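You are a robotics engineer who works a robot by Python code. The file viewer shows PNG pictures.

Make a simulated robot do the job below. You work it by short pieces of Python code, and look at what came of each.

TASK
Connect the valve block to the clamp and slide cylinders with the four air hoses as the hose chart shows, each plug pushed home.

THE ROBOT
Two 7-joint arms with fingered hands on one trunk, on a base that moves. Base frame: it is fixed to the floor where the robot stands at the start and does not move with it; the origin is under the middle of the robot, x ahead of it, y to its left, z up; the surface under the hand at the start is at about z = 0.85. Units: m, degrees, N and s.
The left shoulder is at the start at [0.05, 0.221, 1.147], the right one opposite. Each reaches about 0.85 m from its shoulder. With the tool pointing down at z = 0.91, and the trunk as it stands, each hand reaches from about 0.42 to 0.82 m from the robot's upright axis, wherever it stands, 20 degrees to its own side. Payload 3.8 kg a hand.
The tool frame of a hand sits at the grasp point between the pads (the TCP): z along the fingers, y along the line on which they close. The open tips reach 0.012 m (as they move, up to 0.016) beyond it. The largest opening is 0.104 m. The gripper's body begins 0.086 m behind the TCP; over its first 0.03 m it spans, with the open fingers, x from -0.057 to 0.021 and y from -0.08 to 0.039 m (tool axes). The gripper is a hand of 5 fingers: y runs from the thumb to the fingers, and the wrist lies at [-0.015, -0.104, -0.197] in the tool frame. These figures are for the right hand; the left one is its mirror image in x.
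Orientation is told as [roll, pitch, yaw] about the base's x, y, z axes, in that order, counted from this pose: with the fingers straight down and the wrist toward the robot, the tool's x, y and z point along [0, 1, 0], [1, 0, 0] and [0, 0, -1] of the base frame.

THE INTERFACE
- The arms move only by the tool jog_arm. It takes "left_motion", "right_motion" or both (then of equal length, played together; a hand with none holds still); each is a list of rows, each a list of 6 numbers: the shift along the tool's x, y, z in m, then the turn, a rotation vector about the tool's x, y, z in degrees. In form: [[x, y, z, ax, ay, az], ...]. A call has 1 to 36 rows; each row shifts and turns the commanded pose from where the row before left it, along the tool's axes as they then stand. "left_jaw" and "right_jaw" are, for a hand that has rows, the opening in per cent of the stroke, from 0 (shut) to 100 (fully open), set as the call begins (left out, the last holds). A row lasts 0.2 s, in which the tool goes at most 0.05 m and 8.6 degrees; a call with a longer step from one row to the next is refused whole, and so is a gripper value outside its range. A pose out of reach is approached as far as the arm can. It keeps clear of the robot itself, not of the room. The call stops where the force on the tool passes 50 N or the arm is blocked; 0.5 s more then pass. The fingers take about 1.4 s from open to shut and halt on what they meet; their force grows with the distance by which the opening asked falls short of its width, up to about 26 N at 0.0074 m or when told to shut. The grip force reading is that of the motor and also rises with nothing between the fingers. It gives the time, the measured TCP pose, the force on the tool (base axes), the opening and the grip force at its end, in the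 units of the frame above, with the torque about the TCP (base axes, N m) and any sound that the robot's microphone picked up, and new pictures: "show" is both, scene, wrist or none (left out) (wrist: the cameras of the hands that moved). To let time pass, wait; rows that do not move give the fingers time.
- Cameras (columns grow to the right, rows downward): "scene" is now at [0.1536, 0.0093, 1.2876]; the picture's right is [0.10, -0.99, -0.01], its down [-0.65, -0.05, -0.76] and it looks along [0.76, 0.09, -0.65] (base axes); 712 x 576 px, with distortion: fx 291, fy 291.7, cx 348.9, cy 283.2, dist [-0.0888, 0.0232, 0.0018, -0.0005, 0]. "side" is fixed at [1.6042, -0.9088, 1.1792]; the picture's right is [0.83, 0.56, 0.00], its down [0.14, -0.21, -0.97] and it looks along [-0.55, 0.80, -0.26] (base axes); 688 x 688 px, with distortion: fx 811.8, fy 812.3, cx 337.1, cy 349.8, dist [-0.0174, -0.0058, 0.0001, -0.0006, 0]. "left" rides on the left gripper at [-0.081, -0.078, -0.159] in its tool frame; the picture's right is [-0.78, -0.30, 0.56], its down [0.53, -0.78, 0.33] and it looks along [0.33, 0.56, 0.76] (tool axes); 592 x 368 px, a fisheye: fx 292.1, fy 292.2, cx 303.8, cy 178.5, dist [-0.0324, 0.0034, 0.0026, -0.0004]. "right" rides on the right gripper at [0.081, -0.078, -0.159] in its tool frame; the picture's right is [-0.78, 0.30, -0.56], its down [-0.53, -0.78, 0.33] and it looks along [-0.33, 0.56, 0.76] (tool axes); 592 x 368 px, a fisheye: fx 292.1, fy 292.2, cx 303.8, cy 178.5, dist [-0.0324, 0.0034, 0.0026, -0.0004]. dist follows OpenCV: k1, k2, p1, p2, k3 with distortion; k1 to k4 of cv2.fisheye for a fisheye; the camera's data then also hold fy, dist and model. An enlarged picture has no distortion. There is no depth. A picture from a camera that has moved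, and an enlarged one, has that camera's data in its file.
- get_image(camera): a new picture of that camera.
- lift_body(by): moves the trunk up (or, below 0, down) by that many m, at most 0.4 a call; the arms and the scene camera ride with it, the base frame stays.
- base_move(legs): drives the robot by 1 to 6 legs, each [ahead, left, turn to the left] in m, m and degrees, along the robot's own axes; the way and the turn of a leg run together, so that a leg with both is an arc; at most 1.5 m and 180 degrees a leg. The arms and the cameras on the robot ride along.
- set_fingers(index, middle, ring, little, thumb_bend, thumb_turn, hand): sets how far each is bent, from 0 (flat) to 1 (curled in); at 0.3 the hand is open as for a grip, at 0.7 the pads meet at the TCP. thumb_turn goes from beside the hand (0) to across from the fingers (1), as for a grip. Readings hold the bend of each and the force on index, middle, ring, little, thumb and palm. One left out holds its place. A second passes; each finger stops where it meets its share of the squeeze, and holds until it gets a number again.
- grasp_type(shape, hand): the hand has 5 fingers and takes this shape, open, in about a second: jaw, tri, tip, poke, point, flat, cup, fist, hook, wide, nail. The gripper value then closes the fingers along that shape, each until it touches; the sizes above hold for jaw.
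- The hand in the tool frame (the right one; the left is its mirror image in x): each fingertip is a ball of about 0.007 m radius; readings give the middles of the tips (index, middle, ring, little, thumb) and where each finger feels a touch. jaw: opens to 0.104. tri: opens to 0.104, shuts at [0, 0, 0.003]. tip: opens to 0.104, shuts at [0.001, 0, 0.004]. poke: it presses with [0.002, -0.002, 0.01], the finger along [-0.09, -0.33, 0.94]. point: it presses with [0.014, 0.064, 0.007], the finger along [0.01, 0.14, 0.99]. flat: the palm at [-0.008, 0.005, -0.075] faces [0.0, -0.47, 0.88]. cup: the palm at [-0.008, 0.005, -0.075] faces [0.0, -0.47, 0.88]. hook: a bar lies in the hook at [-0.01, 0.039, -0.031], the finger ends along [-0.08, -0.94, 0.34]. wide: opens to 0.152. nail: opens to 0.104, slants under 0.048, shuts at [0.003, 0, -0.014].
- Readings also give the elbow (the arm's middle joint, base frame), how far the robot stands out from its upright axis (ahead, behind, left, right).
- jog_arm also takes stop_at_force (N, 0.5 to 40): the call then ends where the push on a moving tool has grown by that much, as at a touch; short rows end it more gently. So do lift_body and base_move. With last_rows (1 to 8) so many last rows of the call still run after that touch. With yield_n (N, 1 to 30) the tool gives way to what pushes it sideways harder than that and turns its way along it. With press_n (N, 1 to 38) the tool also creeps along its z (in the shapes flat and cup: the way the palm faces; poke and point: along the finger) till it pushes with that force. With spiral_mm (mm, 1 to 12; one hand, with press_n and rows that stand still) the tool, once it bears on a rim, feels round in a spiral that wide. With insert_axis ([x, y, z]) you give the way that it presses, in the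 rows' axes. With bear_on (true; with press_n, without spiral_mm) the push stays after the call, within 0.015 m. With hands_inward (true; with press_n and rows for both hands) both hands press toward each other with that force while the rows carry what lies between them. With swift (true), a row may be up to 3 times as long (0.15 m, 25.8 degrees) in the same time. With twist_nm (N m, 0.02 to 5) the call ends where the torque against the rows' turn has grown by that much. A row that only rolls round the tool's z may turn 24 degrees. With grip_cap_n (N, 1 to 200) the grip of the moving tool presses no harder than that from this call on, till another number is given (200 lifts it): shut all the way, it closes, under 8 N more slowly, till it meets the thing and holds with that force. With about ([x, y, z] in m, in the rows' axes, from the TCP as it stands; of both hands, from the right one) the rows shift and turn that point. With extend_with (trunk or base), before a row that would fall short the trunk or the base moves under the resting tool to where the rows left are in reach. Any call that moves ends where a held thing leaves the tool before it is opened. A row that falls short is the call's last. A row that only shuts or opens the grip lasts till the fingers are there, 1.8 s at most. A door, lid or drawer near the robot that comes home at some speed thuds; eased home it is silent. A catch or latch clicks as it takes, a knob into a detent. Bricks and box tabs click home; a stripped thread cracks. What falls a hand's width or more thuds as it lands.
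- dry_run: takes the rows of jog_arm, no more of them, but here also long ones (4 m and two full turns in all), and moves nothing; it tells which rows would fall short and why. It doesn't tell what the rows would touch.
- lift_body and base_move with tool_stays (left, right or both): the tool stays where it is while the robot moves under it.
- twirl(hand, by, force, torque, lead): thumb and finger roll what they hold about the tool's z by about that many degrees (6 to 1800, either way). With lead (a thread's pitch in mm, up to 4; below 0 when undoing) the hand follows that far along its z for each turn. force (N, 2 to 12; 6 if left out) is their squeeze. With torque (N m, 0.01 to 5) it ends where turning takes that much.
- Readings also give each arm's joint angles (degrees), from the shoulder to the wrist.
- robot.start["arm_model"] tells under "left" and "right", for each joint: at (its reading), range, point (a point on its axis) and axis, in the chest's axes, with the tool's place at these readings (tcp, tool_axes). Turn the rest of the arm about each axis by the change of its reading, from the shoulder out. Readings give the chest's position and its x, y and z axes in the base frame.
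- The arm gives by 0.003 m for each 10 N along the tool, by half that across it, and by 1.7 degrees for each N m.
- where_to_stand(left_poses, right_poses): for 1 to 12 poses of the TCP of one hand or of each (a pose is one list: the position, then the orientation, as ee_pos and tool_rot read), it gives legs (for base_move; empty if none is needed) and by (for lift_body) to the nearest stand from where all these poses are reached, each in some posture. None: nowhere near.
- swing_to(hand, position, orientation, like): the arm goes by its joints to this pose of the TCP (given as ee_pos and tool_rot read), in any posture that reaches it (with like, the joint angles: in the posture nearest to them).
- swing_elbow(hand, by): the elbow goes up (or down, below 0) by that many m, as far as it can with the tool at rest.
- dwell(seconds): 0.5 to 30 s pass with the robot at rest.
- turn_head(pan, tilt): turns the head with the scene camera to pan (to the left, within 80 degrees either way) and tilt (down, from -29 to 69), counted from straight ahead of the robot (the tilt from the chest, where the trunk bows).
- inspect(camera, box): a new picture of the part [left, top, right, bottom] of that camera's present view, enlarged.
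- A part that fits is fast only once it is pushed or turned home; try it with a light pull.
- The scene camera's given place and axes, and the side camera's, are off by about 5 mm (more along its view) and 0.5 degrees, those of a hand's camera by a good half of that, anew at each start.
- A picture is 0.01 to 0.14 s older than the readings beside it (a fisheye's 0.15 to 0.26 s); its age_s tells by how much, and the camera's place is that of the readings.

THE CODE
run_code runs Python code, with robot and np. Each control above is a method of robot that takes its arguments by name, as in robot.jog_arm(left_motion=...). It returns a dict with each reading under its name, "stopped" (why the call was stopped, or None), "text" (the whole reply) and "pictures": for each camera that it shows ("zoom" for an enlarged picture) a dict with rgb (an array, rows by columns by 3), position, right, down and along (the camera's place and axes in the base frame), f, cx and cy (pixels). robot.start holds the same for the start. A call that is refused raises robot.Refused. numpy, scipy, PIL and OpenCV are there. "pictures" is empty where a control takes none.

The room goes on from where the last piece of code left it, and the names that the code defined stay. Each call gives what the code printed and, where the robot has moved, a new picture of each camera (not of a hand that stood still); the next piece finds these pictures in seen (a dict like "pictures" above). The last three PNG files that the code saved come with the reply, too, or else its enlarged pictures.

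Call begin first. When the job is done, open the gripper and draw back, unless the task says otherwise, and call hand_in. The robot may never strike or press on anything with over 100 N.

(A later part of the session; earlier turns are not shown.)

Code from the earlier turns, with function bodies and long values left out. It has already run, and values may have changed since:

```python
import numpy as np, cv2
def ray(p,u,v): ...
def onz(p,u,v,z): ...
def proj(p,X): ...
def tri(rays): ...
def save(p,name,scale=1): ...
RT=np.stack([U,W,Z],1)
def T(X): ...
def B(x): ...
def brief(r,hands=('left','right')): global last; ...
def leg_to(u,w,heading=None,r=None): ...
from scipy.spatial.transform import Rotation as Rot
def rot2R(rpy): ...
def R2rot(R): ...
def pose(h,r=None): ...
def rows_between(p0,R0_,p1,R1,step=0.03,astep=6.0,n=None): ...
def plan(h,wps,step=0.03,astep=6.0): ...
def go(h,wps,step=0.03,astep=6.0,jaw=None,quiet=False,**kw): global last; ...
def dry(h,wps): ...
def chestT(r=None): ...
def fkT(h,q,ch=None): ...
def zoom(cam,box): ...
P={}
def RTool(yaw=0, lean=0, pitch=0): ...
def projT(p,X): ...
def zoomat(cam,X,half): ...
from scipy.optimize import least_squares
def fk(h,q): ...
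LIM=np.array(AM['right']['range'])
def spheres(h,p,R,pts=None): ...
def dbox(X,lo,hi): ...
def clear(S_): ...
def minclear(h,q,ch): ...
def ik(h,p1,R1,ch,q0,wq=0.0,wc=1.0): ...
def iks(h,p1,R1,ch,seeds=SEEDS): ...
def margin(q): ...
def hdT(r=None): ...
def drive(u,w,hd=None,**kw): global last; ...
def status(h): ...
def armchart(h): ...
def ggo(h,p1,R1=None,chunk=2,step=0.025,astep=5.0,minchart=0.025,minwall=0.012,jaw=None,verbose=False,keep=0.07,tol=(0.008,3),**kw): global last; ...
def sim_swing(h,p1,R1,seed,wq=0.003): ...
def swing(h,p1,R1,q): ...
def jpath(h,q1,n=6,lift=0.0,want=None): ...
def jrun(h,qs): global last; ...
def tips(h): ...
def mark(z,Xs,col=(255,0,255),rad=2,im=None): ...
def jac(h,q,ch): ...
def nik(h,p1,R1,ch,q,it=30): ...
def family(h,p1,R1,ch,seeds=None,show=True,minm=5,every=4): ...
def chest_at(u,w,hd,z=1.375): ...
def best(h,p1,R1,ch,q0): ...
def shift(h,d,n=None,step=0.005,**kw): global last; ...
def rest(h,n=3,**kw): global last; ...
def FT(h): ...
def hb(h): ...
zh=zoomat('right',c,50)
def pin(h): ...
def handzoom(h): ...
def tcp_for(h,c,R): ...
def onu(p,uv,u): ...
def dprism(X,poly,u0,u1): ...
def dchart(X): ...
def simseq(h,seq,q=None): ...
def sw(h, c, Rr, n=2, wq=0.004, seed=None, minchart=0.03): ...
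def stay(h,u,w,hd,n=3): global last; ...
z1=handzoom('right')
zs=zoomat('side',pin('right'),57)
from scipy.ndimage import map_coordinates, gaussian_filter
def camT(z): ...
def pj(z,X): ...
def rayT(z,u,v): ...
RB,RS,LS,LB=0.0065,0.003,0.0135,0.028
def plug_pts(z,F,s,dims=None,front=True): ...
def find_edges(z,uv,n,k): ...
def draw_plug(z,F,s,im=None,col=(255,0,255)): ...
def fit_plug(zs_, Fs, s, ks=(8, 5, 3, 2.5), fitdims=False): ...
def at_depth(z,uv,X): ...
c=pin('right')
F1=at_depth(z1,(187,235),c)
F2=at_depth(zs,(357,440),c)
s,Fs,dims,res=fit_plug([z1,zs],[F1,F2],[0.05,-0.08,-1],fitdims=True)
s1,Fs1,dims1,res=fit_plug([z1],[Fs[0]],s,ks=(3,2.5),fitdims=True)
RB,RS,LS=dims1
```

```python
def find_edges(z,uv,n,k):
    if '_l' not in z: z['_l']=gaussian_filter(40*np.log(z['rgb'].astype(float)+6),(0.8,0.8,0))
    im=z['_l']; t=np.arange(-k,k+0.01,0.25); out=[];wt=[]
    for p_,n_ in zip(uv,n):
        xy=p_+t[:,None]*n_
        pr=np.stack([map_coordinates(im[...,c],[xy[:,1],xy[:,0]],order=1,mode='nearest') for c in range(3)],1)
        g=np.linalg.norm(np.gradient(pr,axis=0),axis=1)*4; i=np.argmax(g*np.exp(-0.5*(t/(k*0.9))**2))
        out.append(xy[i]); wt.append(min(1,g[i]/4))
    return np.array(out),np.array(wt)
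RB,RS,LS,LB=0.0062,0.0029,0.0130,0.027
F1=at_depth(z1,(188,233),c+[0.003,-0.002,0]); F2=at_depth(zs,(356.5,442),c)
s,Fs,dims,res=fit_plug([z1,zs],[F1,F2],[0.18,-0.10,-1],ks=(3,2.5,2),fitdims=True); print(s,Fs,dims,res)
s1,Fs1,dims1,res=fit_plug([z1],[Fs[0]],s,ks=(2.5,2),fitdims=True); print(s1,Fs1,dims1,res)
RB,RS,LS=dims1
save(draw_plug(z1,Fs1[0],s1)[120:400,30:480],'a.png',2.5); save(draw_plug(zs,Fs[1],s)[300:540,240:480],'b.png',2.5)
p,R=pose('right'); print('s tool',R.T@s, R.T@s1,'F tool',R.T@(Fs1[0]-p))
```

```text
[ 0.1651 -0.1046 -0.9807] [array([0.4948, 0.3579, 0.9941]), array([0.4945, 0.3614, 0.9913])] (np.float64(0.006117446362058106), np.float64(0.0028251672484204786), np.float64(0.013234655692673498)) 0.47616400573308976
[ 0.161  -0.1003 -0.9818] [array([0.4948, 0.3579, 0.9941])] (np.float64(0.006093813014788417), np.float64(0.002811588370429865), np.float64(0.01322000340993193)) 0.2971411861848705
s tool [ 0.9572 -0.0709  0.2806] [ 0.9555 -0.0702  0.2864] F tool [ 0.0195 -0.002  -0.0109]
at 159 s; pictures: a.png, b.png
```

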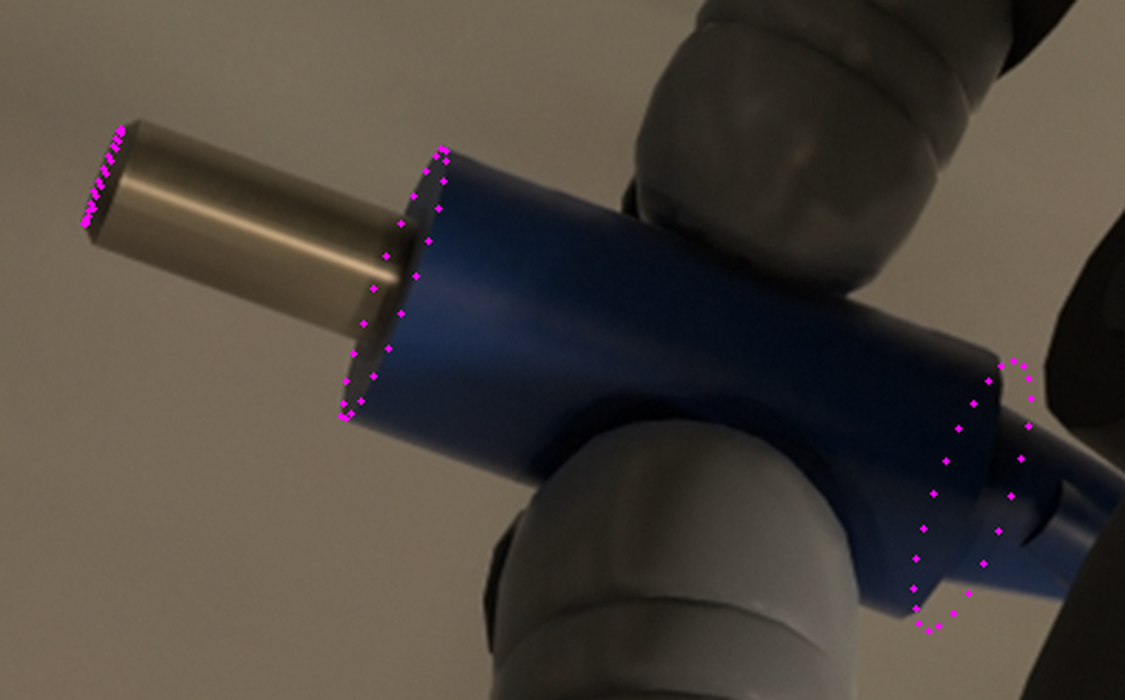

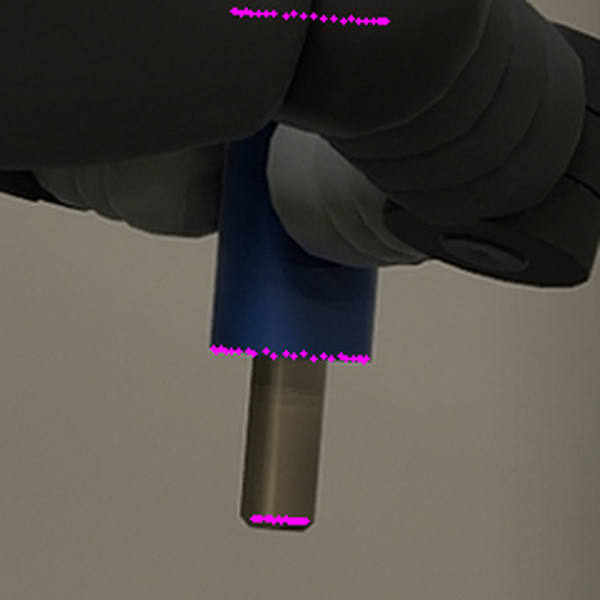

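```python
RB,RS,LS,LB=0.0062,0.00285,0.0134,0.026
def R_for(h,s_t,yaw):
    # orientation that puts tool direction s_t straight down, closing axis at about this yaw
    s_t=np.array(s_t,float); s_t/=np.linalg.norm(s_t); y=np.array([0,1.,0]); y-=s_t*(y@s_t); y/=np.linalg.norm(y)
    A=np.stack([s_t,y,np.cross(s_t,y)],1); Y=np.array([-np.sin(np.radians(yaw)),np.cos(np.radians(yaw)),0]); D=np.array([0,0,-1.])
    return np.stack([D,Y,np.cross(D,Y)],1)@A.T
s_t=R.T@s1; F_t=R.T@(Fs1[0]-p); tip_t=F_t+LS*s_t
Ri=R_for('right',[np.sin(np.radians(65)),-0.07,np.cos(np.radians(65))],127)
PORT={k:P[k].copy() for k in ['A','B','C','D','SO','SI','CO','CI']}
tg=PORT['A']+[0,0,0.03]-Ri@tip_t
r=ggo('right',tg,Ri,step=0.015,keep=0.04); hb('right')
r=ggo('right',tg-[0,0,0.02],Ri,step=0.01,keep=0.04); hb('right')
def tipw(h): p,R=pose(h); return p+R@tip_t
z1=zoomat('right',tipw('right'),50); zs=zoomat('side',tipw('right'),57)
```

```text
t 160.9 stopped None
  right T [0.4806 0.3684 0.9753] rot [-64.2, -2.4, 173.6] F [0.5, -0.8, -0.1] op 0.0065 gf 4.8 q [-67.7, 118.9, 1.9, 100.7, 96.4, 50.2, -73.8] elbT [0.7851 0.2486 1.3777]
  base T [ 0.6108 -0.2223] 98.7 chest [ 0.6341 -0.2367  1.3498] trunk [-0.417, 0.039]
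  err 0.0181 m 1.8 deg swings 0 worst {'chart': 0.066, 'wall': 0.228, 'table': 0.096, 'valve': 0.065, 'slide': 0.086, 'clamp': 0.052, 'card': 0.37}
time: 160.9
left_ee_pos: [0.3454, -0.2208, 1.2629]
left_tool_rot: [0.1, 0.2, 98.4]
left_ft_force: [-0.6, 0.4, 0.1]
left_moment: [-0.01, -0.01, -0.02]
left_opening: 0.0379
left_grasp_force: 0.1
left_shape: tip
left_bend: [0.54, 0.93, 0.95, 0.96, 0.55, 1.0]
left_finger forces: [0.0, 0.0, 0.0, 0.1, 0.1, 0.0]
left_fingertips: [[-0.0003, 0.0268, 0.0041], [0.0088, -0.0039, -0.0467], [0.0246, -0.0074, -0.055], [0.0367, -0.0078, -0.0627], [0.0004, -0.0286, 0.0031]]
left_joint angles: [58.9, 49.4, -32.0, 111.4, 53.7, -99.6, 37.3]
left_elbow: [0.1986, -0.5512, 1.2706]
right_ee_pos: [0.9648, -0.1609, 0.9
Traceback (most recent call last):
  File "code49", line 12, in <module>
    r=ggo('right',tg,Ri,step=0.015,keep=0.04); hb('right')
  File "code22", line 25, in ggo
    if ep>tol[0] or ea>tol[1]: print(r['text'][:600]); raise RuntimeError('fell short')
                                                       ^^^^^^^^^^^^^^^^^^^^^^^^^^^^^^^^
RuntimeError: fell short
at 161 s; pictures: scene, right, side
```

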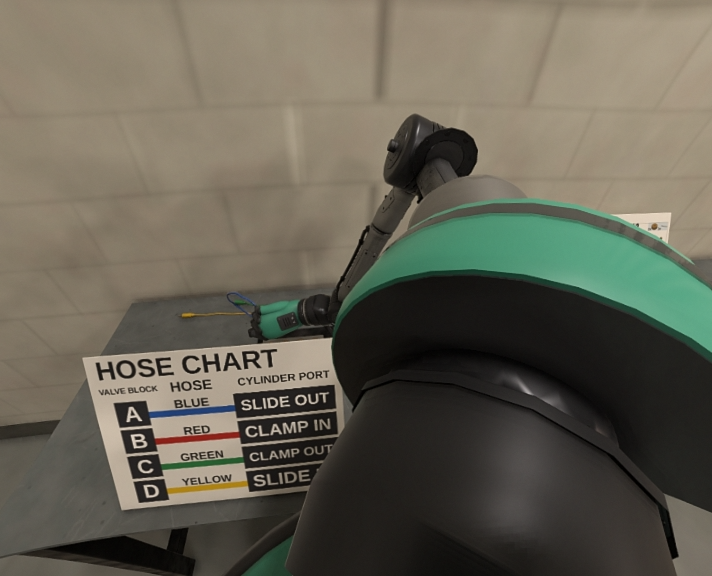

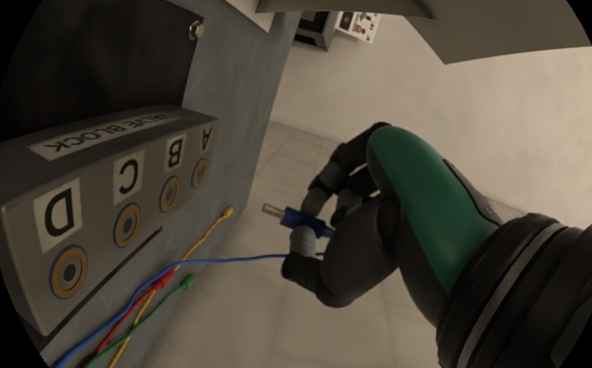

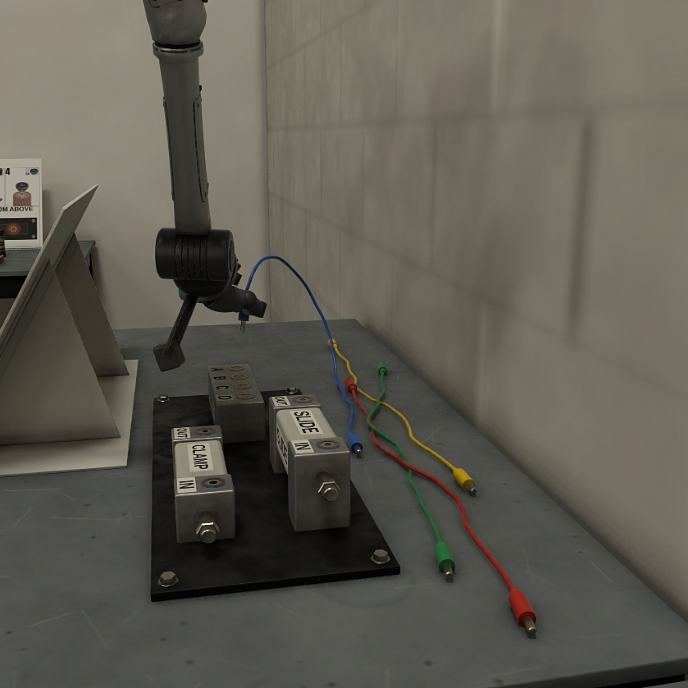

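```python
for i in range(3):
    r=robot.swing_elbow(hand='right',by=-0.055); last=r; print(r['stopped'],r['right_joint angles'],T(r['right_elbow']),pose('right')[0],status('right'))
print(dry('right',[(tg-[0,0,0.045],Ri)])['text']); hb('right')
```

```text
None [-67.6, 118.1, 2.6, 100.8, 95.8, 49.4, -74.0] [0.7885 0.2483 1.3757] [0.4802 0.3684 0.9755] {'chart': 0.067, 'wall': 0.228, 'table': 0.096, 'valve': 0.064, 'slide': 0.086, 'clamp': 0.052, 'card': 0.412}
None [-67.6, 118.1, 2.6, 100.8, 95.8, 49.4, -74.0] [0.7885 0.2483 1.3757] [0.4803 0.3684 0.9755] {'chart': 0.067, 'wall': 0.228, 'table': 0.096, 'valve': 0.064, 'slide': 0.086, 'clamp': 0.052, 'card': 0.412}
None [-67.6, 118.1, 2.6, 100.8, 95.8, 49.4, -74.0] [0.7885 0.2483 1.3757] [0.4803 0.3684 0.9755] {'chart': 0.067, 'wall': 0.228, 'table': 0.096, 'valve': 0.064, 'slide': 0.086, 'clamp': 0.052, 'card': 0.412}
right hand would fall short: row 1 (row 1: joint 1 at its end (1 is at the shoulder); short by 0.063 m and 2.0 degrees; another posture of the arm reaches the last pose; with extend_with the robot looks for a place from which the rows are in reach)
right fingertips at the last pose, as now bent (base frame): [[0.952, -0.177, 0.917], [0.961, -0.212, 0.945], [0.965, -0.211, 0.963], [0.967, -0.212, 0.975], [0.974, -0.18, 0.917]]
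t 162.4 None [0.4803 0.3684 0.9755] F [ 0.3  0.1 -0.9] op 0.0065 gf 4.9 ff [4.5, 0.0, 0.0, 0.0, 4.4, 0.1] tips [0.0038, 0.0093, -0.0139] [0.003, -0.0134, -0.0152] touch [[0.0034, 0.0038, -0.0122], None, None, None, [0.0031, -0.0078, -0.0141]]
at 162 s; pictures: scene, side
```

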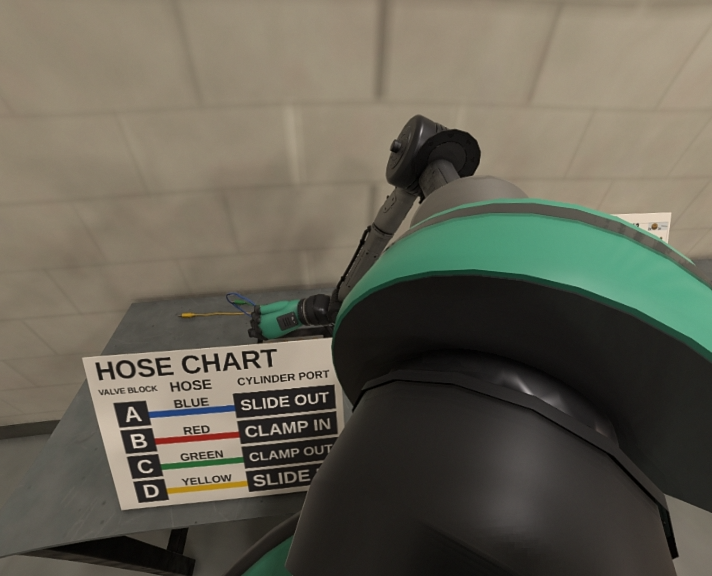

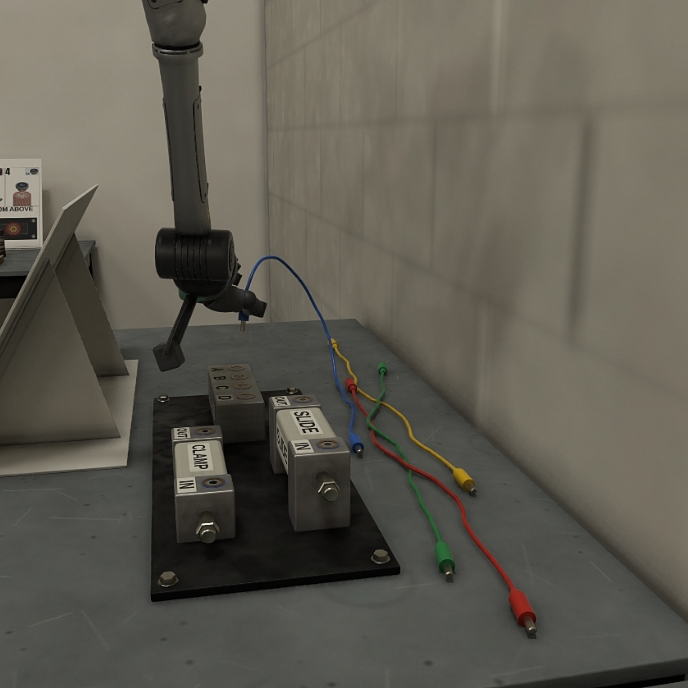

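```python
def nullpath(h,j,target,p1,R1,dj=15,q=None):
    ch=chestT(); q=np.array(last[h+'_joint angles'],float) if q is None else q; out=[]
    n=int(np.ceil(abs(target-q[j])/dj))
    for v in np.linspace(q[j],target,n+1)[1:]:
        q0=q.copy()
        def f(x):
            p,R,pts,_=fkT(h,x,ch)
            return np.r_[(p-p1)*1000,np.degrees(Rot.from_matrix(R.T@R1).as_rotvec())*3,(x[j]-v)*1.0,(x-q0)*0.01]
        s_=least_squares(f,np.clip(q,LIM[:,0]+1,LIM[:,1]-1),bounds=(LIM[:,0],LIM[:,1]),max_nfev=60); q=s_.x; out.append(q)
        dev=np.linalg.norm(fkT(h,(q+q0)/2,ch)[0]-p1)
        print(q.round(0),'e%.1f'%np.linalg.norm(s_.fun[:6]),'dev %.3f'%dev,fkT(h,q,ch)[2][3].round(2),minclear(h,q,ch)['chart'])
    return out
qs=nullpath('right',0,10,tg+[0,0,0.035],Ri)
```

```text
[-60. 114.  -0. 104.  92.  45. -74.] e3.6 dev 0.007 [0.81 0.24 1.38] 0.063
[-55. 107.  -0. 106.  87.  38. -73.] e10.9 dev 0.006 [0.84 0.24 1.37] 0.061
[-29.  70.  -4. 103.  17.  14. -30.] e0.1 dev 0.019 [0.93 0.16 1.24] 0.062
[-16.  82. -25. 103.  56.  21. -61.] e0.0 dev 0.013 [0.91 0.19 1.29] 0.064
[ -3.  84. -40. 103.  62.  23. -65.] e0.0 dev 0.002 [0.9 0.2 1.3] 0.064
[ 10.  85. -54. 103.  65.  24. -66.] e0.0 dev 0.001 [0.9  0.2  1.31] 0.064
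at 162 s; pictures: none, as the robot has not moved
```

```python
qs2=jpath('right',qs[-1],4,lift=0.02,want=dict(chart=0.05,wall=0.07,table=0.08,valve=0.06,slide=0.06,clamp=0.05,card=0.1))
ok=all(fkT('right',q)[0][2]>0.97 for q in qs2)
if ok:
    jrun('right',qs2); hb('right')
    print(dry('right',[(tg-[0,0,0.045],Ri)])['text'])
    z1=handzoom('right')
```

```text
[-54. 116.  -5. 105.  88.  39. -71.] [0.484 0.367 0.997] {'chart': 0.07, 'wall': 0.227, 'table': 0.109, 'valve': 0.074, 'slide': 0.087, 'clamp': 0.063, 'card': 0.409}
[-23.  88. -22. 108.  80.  28. -69.] [0.49  0.364 1.01 ] {'chart': 0.05, 'wall': 0.215, 'table': 0.127, 'valve': 0.103, 'slide': 0.1, 'clamp': 0.086, 'card': 0.294}
[ -6.  85. -38. 105.  73.  28. -68.] [0.483 0.365 1.004] {'chart': 0.053, 'wall': 0.235, 'table': 0.111, 'valve': 0.084, 'slide': 0.111, 'clamp': 0.071, 'card': 0.288}
[ 10.  85. -54. 103.  65.  24. -66.] [0.48  0.365 0.993] {'chart': 0.059, 'wall': 0.232, 'table': 0.109, 'valve': 0.076, 'slide': 0.095, 'clamp': 0.064, 'card': 0.289}
  t 163.6 None [-53.8, 114.7, -4.4, 104.2, 86.1, 38.4, -70.7] dq 2 0.073 0.227
  t 165.2 None [-35.1, 89.3, -10.2, 108.7, 81.7, 28.5, -69.1] dq 12 0.05 0.236
  t 166.6 None [-9.9, 84.6, -34.6, 105.2, 72.6, 28.0, -68.0] dq 4 0.056 0.236
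  t 167.6 None [5.6, 85.4, -49.2, 103.9, 65.1, 23.9, -66.3] dq 5 0.063 0.232
t 167.6 stopped None
  right T [0.4787 0.3644 0.9902] rot [-65.4, -4.1, 173.6] F [0.4, -0.3, -0.3] op 0.0065 gf 4.3 q [5.6, 85.4, -49.2, 103.9, 65.1, 23.9, -66.3] elbT [0.8996 0.205  1.2996]
  base T [ 0.6108 -0.2223] 98.7 chest [ 0.6331 -0.2375  1.3436] trunk [-0.416, 0.04]
t 167.6 None [0.4787 0.3644 0.9902] F [ 0.5  0.1 -0.3] op 0.0065 gf 4.3 ff [4.2, 0.0, 0.0, 0.0, 4.0, 0.1] tips [0.0038, 0.0093, -0.0139] [0.003, -0.0134, -0.0152] touch [[0.0029, 0.0037, -0.0125], None, None, None, [0.0027, -0.0085, -0.0135]]
every row is in reach
right fingertips at the last pose, as now bent (base frame): [[0.951, -0.178, 0.916], [0.961, -0.212, 0.944], [0.965, -0.212, 0.962], [0.967, -0.213, 0.975], [0.973, -0.181, 0.916]]
at 168 s; pictures: scene, right, side, 210_zoom.png
```

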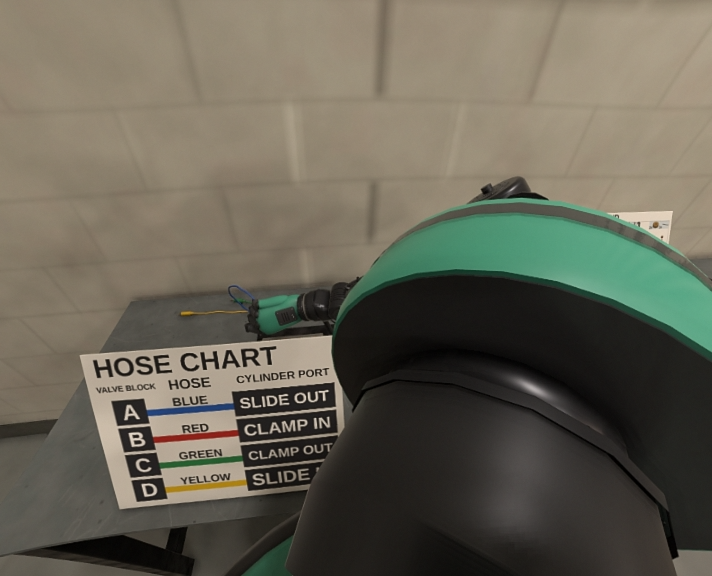

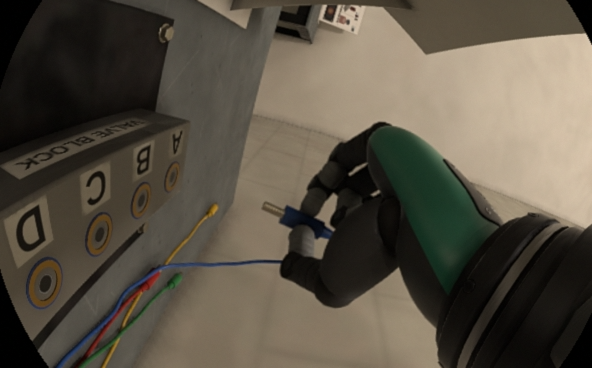

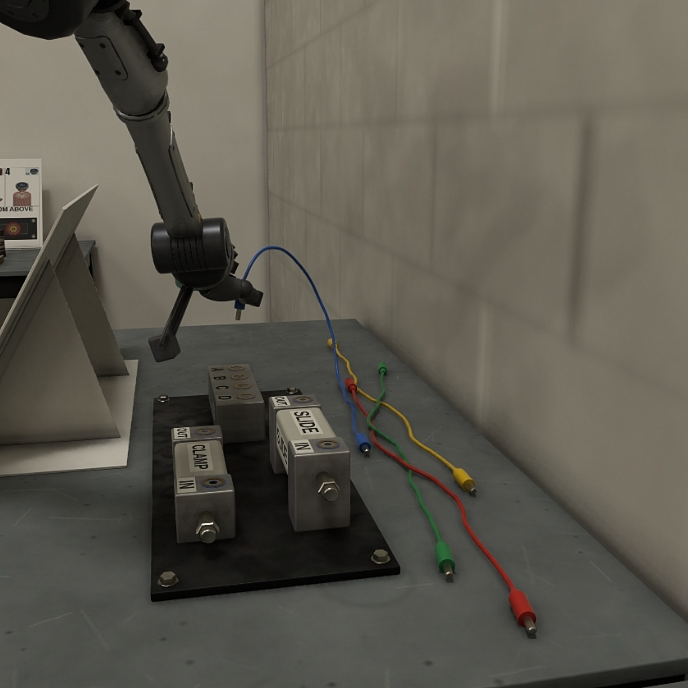

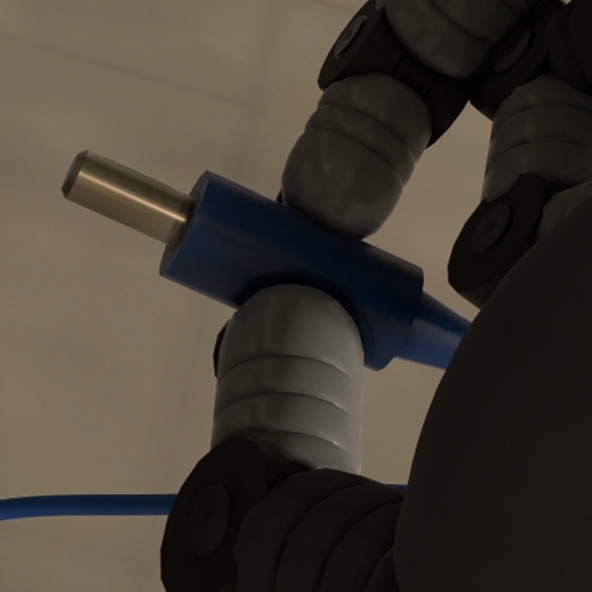

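```python
def refit(h,z=None,guess=None,show=True,ks=(6,4,2.5,2)):
    global s_t,F_t,tip_t,zh
    p,R=pose(h); z=z or handzoom(h); zh=z
    F=p+R@F_t; s=R@s_t
    if guess is not None:
        F=at_depth(z,guess[0],F); tp=at_depth(z,guess[1],p+R@tip_t); s=(tp-F)/np.linalg.norm(tp-F)
    s,Fs,_,res=fit_plug([z],[F],s,ks=ks)
    s_t=R.T@s; F_t=R.T@(Fs[0]-p); tip_t=F_t+LS*s_t
    print('s_t',s_t,'b %.1f lat %.1f'%(np.degrees(np.arctan2(abs(s_t[0]),s_t[2])),np.degrees(np.arcsin(s_t[1]))),'F_t',F_t,'s',s,'tilt %.1f'%np.degrees(np.arccos(-s[2])),'res %.2f'%res)
    return draw_plug(z,Fs[0],s)
r=ggo('right',tg,Ri,step=0.015,keep=0.04)
r=ggo('right',tg-[0,0,0.016],Ri,step=0.008,keep=0.04); hb('right')
z1=handzoom('right'); save(z1,'a.png'); zs=zoomat('side',tipw('right'),57); save(zs,'b.png')
```

```text
t 169.0 stopped None
  right T [0.4812 0.3625 0.9595] rot [-64.6, -4.1, 173.5] F [-0.1, -0.1, -0.3] op 0.0065 gf 4.3 q [5.8, 80.3, -50.6, 98.9, 59.3, 24.3, -63.5] elbT [0.8953 0.2004 1.2776]
  base T [ 0.6108 -0.2223] 98.7 chest [ 0.6333 -0.2374  1.3438] trunk [-0.416, 0.04]
  err 0.0031 m 0.4 deg swings 0 worst {'chart': 0.066, 'wall': 0.233, 'table': 0.077, 'valve': 0.055, 'slide': 0.086, 'clamp': 0.034, 'card': 0.282}
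t 170.3 stopped None
  right T [0.4796 0.3655 0.9402] rot [-64.6, -3.6, 173.6] F [0.2, 0.9, 0.8] op 0.0065 gf 4.7 q [9.5, 76.8, -55.1, 94.4, 56.6, 25.4, -62.5] elbT [0.8875 0.1997 1.2622]
  base T [ 0.6108 -0.2223] 98.7 chest [ 0.6335 -0.2375  1.3487] trunk [-0.416, 0.04]
  err 0.0018 m 0.6 deg swings 0 worst {'chart': 0.068, 'wall': 0.23, 'table': 0.058, 'valve': 0.035, 'slide': 0.079, 'clamp': 0.019, 'card': 0.284}
t 170.3 None [0.4796 0.3655 0.9402] F [-0.5  0.8  0.8] op 0.0065 gf 4.7 ff [4.2, 0.0, 0.0, 0.0, 4.1, 0.0] tips [0.0038, 0.0093, -0.0139] [0.003, -0.0134, -0.0152] touch [[0.0028, 0.0036, -0.0118], None, None, None, [0.0023, -0.0075, -0.0137]]
Traceback (most recent call last):
  File "code53", line 14, in <module>
    z1=handzoom('right'); save(z1,'a.png'); zs=zoomat('side',tipw('right'),57); save(zs,'b.png')
                                                             ^^^^
NameError: name 'tipw' is not defined
at 170 s; pictures: scene, right, side, a.png
```

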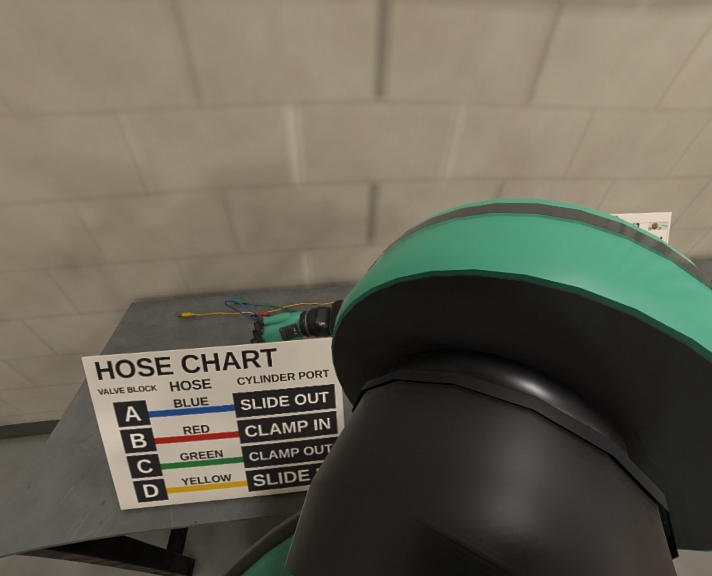

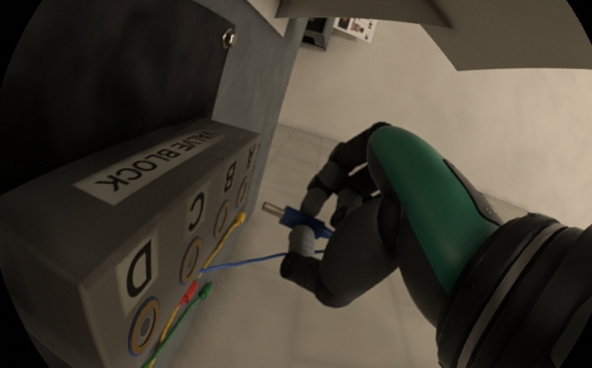

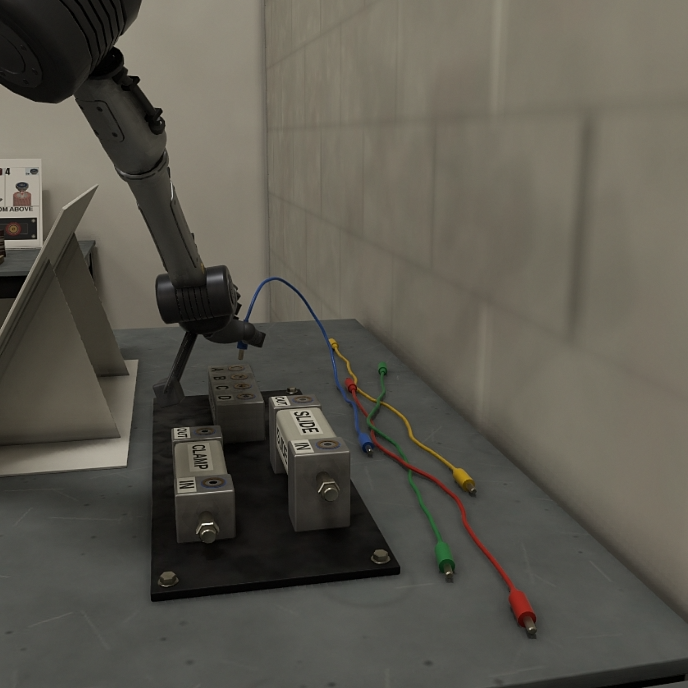

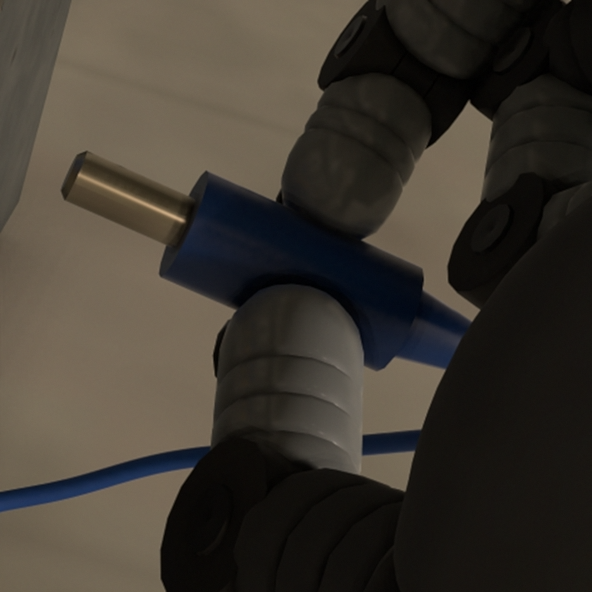

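```python
def tipw(h): p,R=pose(h); return p+R@tip_t
im=refit('right',z1,guess=((184,224),(72,175)))
save(im[120:400,30:480],'a.png',2)
z2=zoomat('right',tipw('right')-[0,0,0.006],50); zs=zoomat('side',tipw('right')-[0,0,0.008],57)
save(np.clip(z2['rgb']*1.6,0,255).astype(np.uint8),'b.png',1.5); save(np.clip(zs['rgb'][172:516,172:516]*1.4,0,255).astype(np.uint8),'c.png',2.5)
print(tipw('right'))
```

```text
s_t [ 0.9695 -0.0185  0.2443] b 75.9 lat -1.1 F_t [ 0.0203 -0.0009 -0.0111] s [ 0.083  -0.1818 -0.9798] tilt 11.5 res 0.15
[0.492  0.3482 0.9135]
at 173 s; pictures: a.png, b.png, c.png
```

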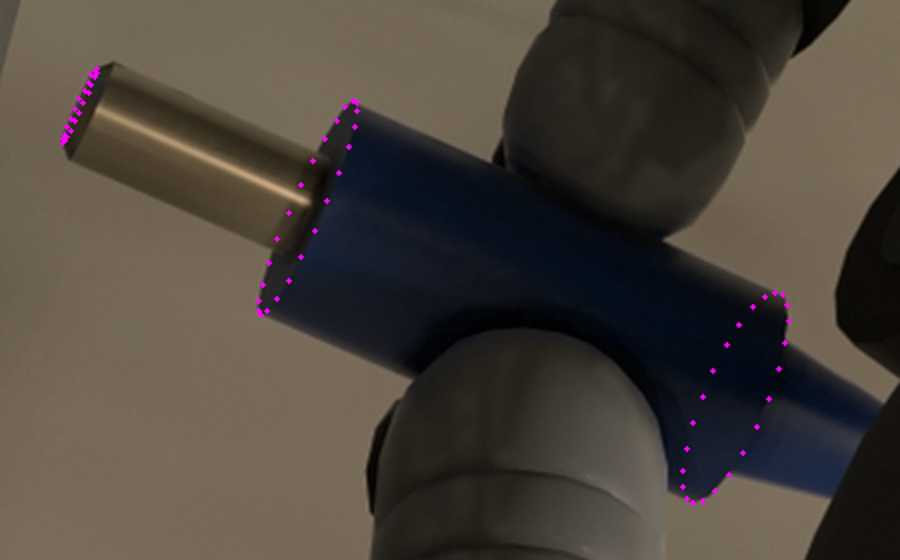

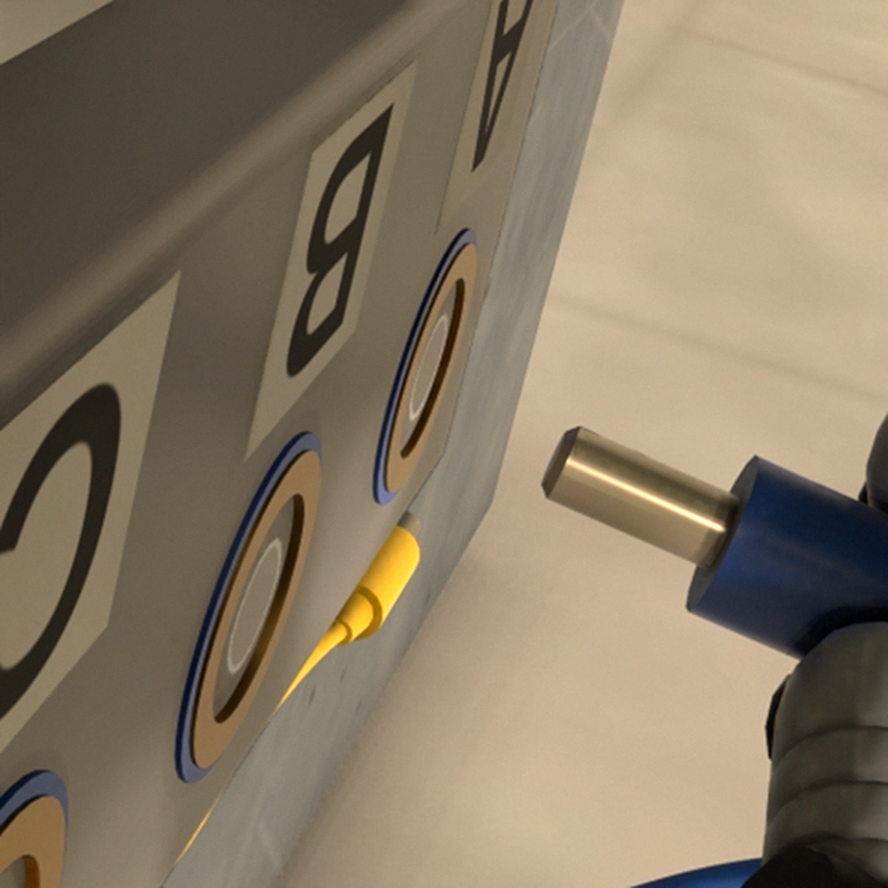

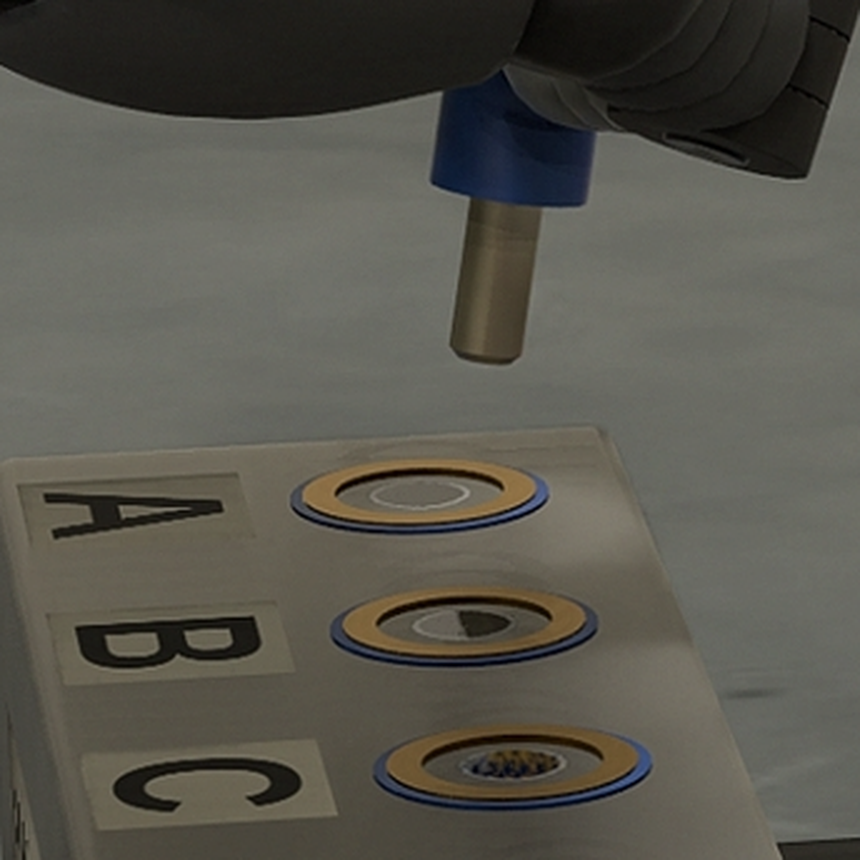

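```python
def reloff(views,X):
    # views: (picture, tip_uv, port_uv); X: rough port position. gives tip - port
    A=[];b=[]
    for z,tu,pu in views:
        o,dp=rayT(z,*pu); _,dt=rayT(z,*tu); Pp=o+dp*((np.array(X)-o)@dp)
        M=np.eye(3)-np.outer(dt,dt); A.append(M); b.append(M@(o-Pp))
    A=np.vstack(A); b=np.concatenate(b); d=np.linalg.lstsq(A,b,rcond=None)[0]
    return d,np.linalg.norm(A@d-b)
d,e=reloff([(z2,(561/1.5,459/1.5),(430/1.5,368/1.5)),(zs,(366.4,314.8),(340,369.6))],PORT['A']); print(d,e)
portA=tipw('right')-d; print('port in arm terms',portA)
Ri=R_for('right',[np.sin(np.radians(66)),s_t[1],np.cos(np.radians(66))],127)
tg=portA+[0,0,0.0045]-Ri@tip_t
r=go('right',[(tg,Ri)],step=0.003,astep=1.5); r=rest('right',2); hb('right'); print(tipw('right')-portA,status('right'))
def look2(h,dz=0.004):
    global z2,zs
    z2=zoomat(h,tipw(h)-[0,0,dz],50); zs=zoomat('side',tipw(h)-[0,0,dz+0.002],57)
    a=cv2.resize(np.clip(z2['rgb'][148:444,148:444]*1.6,0,255).astype(np.uint8),None,fx=3,fy=3,interpolation=cv2.INTER_CUBIC)
    b=cv2.resize(np.clip(zs['rgb'][233:455,233:455]*1.4,0,255).astype(np.uint8),None,fx=4,fy=4,interpolation=cv2.INTER_CUBIC)
    save(a,'b.png'); save(b,'c.png')
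def hp(u,v): return (148+(u+0.5)/3-0.5,148+(v+0.5)/3-0.5)
def sp(u,v): return (233+(u+0.5)/4-0.5,233+(v+0.5)/4-0.5)
look2('right')
```

```text
[-0.004   0.006   0.0103] 0.00020022417558131434
port in arm terms [0.4961 0.3421 0.9032]
t 176.1 stopped None
  right T [0.4834 0.3577 0.9352] rot [-66.4, -1.0, 173.6] F [0.0, 0.0, -0.4] op 0.0065 gf 5.2 q [6.5, 76.2, -53.4, 95.5, 60.8, 25.3, -70.8] elbT [0.8864 0.1976 1.2618]
  base T [ 0.6108 -0.2223] 98.7 chest [ 0.6334 -0.2375  1.3487] trunk [-0.416, 0.04]
t 176.6 None [0.4832 0.3583 0.9352] F [0.7 0.1 0. ] op 0.0065 gf 4.2 ff [4.3, 0.1, 0.0, 0.0, 4.0, 0.1] tips [0.0038, 0.0093, -0.0139] [0.003, -0.0134, -0.0152] touch [[0.0029, 0.0026, -0.0119], None, None, None, [0.0025, -0.0085, -0.013]]
[0.0001 0.0002 0.0047] {'chart': 0.066, 'wall': 0.239, 'table': 0.051, 'valve': 0.028, 'slide': 0.084, 'clamp': 0.012, 'card': 0.281}
at 177 s; pictures: scene, right, side, b.png, c.png
```

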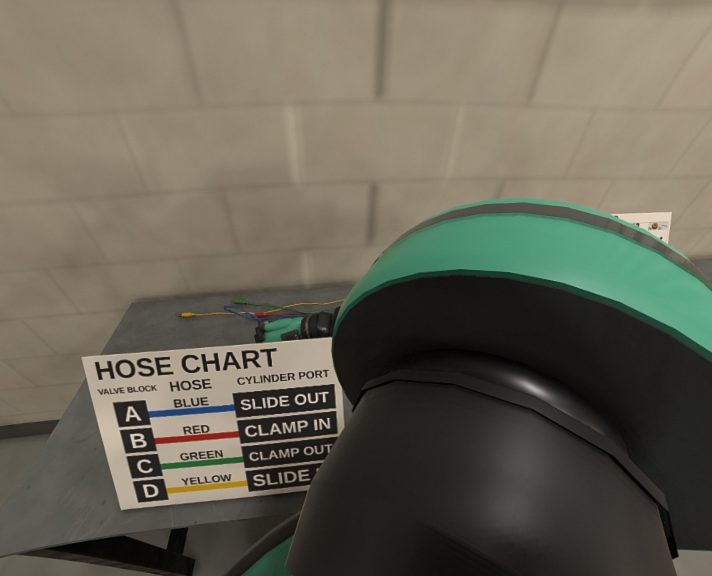

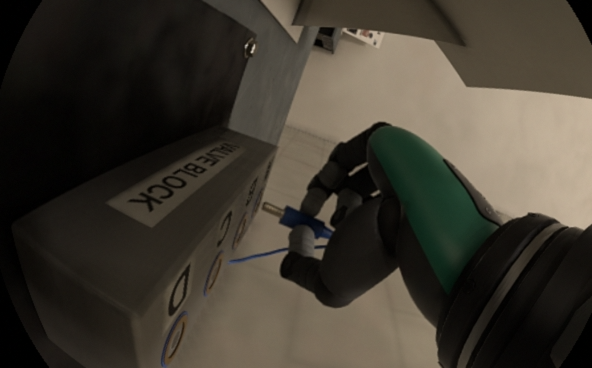

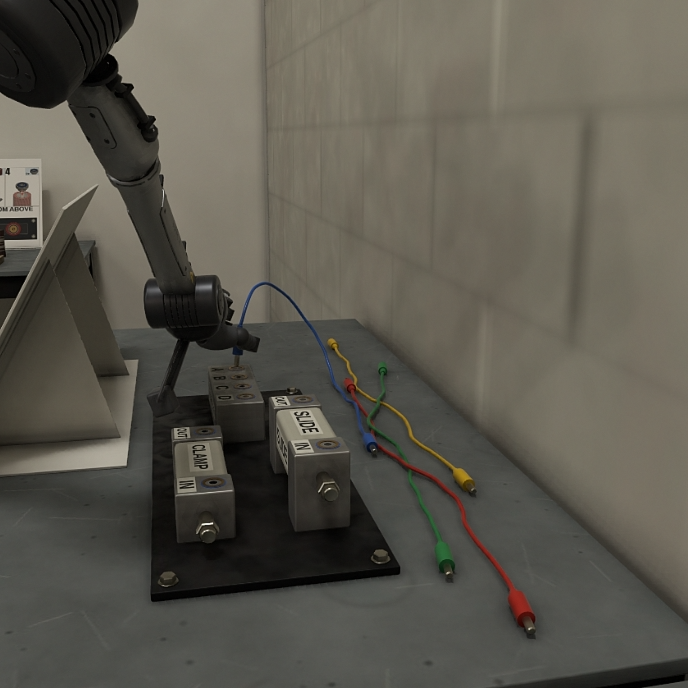

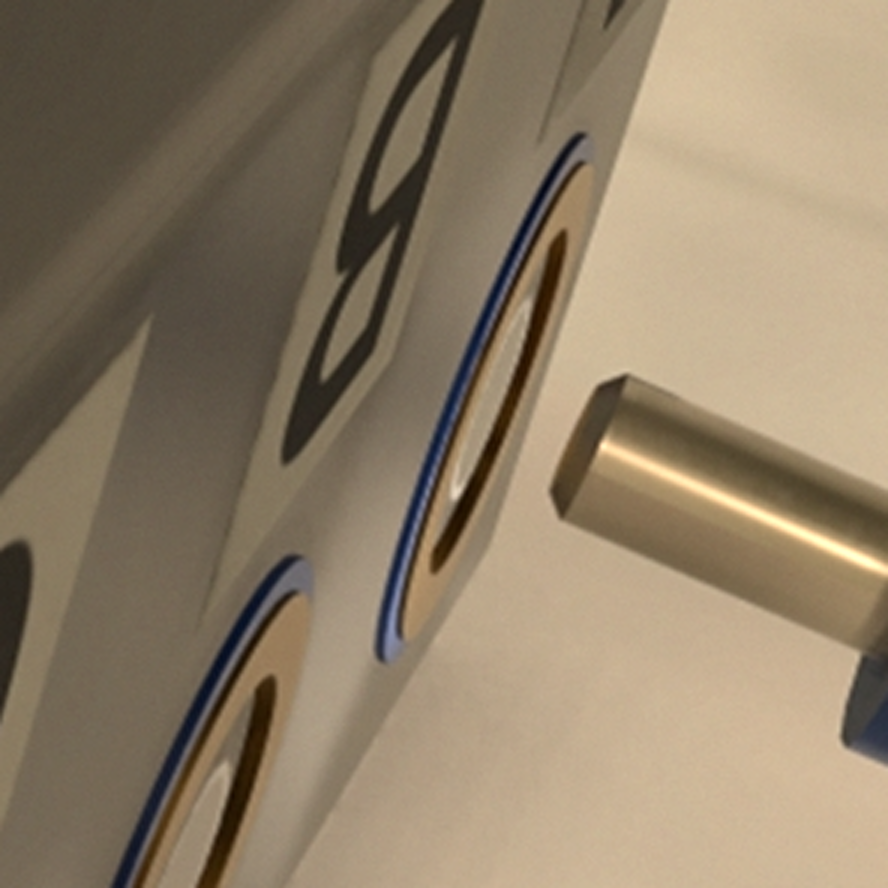

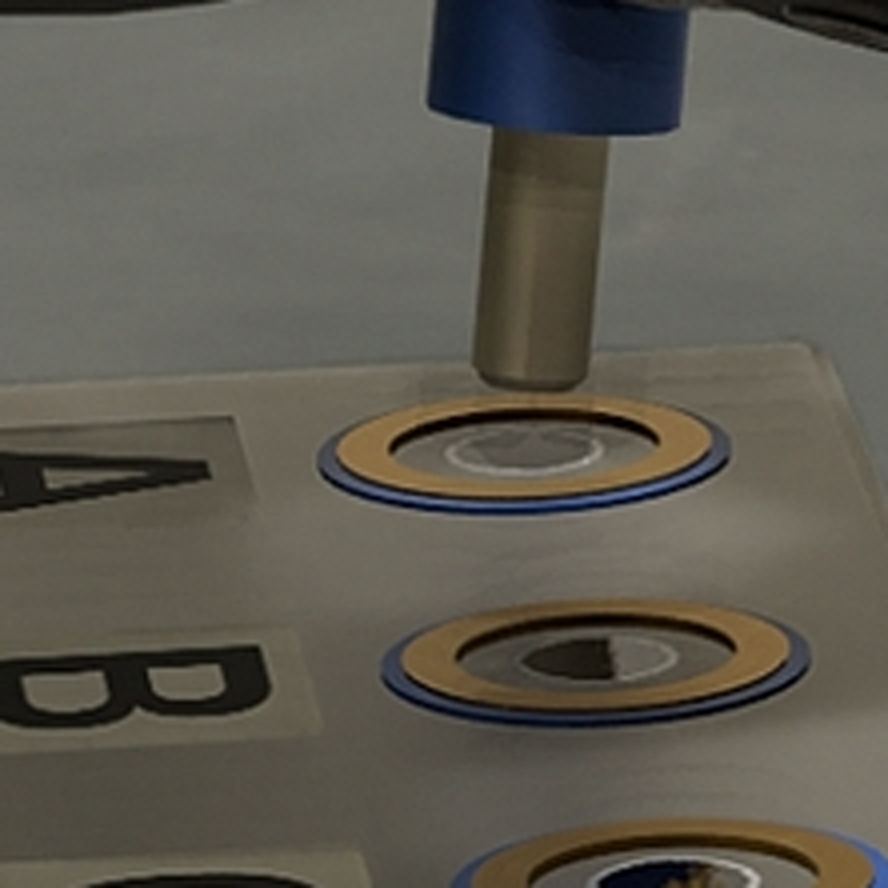

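```python
d,e=reloff([(z2,hp(579,436),hp(493,395)),(zs,sp(531,381),sp(525,451))],PORT['A']); print(d,e)
portA=tipw('right')-d; print(portA)
r=shift('right',[-d[0],-d[1],-0.002],n=2); hb('right')
r=shift('right',[0,0,-0.008],step=0.001,stop_at_force=2.0); hb('right'); print(tipw('right')-portA)
im=refit('right'); save(im[100:400,0:480],'a.png',2); print(tipw('right')-portA)
look2('right',0.0)
```

```text
[-0.0003  0.0005  0.0035] 0.00012711715155133566
[0.4965 0.3418 0.9043]
t 177.2 None [0.4832 0.3572 0.9335] F [ 0.2 -0.1 -0.5] op 0.0065 gf 4.8 ff [4.1, 0.0, 0.0, 0.0, 4.0, 0.0] tips [0.0038, 0.0093, -0.0139] [0.003, -0.0134, -0.0152] touch [[0.0033, 0.0035, -0.0117], None, None, None, [0.0024, -0.008, -0.0128]]
t 179.4 stopped in row 8 (right hand): the force on the tool changed by as much as was asked; the commanded pose now lies on the row's line, as far along as the tool got [0.4828 0.3582 0.9281] F [-0.4 -0.6  0.4] op 0.0065 gf 5.2 ff [4.6, 0.1, 0.1, 0.1, 4.3, 0.0] tips [0.0038, 0.0093, -0.0139] [0.003, -0.0134, -0.0152] touch [[0.0032, 0.0038, -0.0126], None, None, None, [0.0024, -0.0079, -0.0122]]
[-0.0008  0.0004 -0.0036]
s_t [0.9329 0.0447 0.3575] b 69.0 lat 2.6 F_t [ 0.0201 -0.0016 -0.0108] s [-0.0219 -0.074  -0.997 ] tilt 4.4 res 0.66
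[-0.0022  0.0019 -0.0037]
at 179 s; pictures: scene, right, side, a.png, b.png, c.png
```

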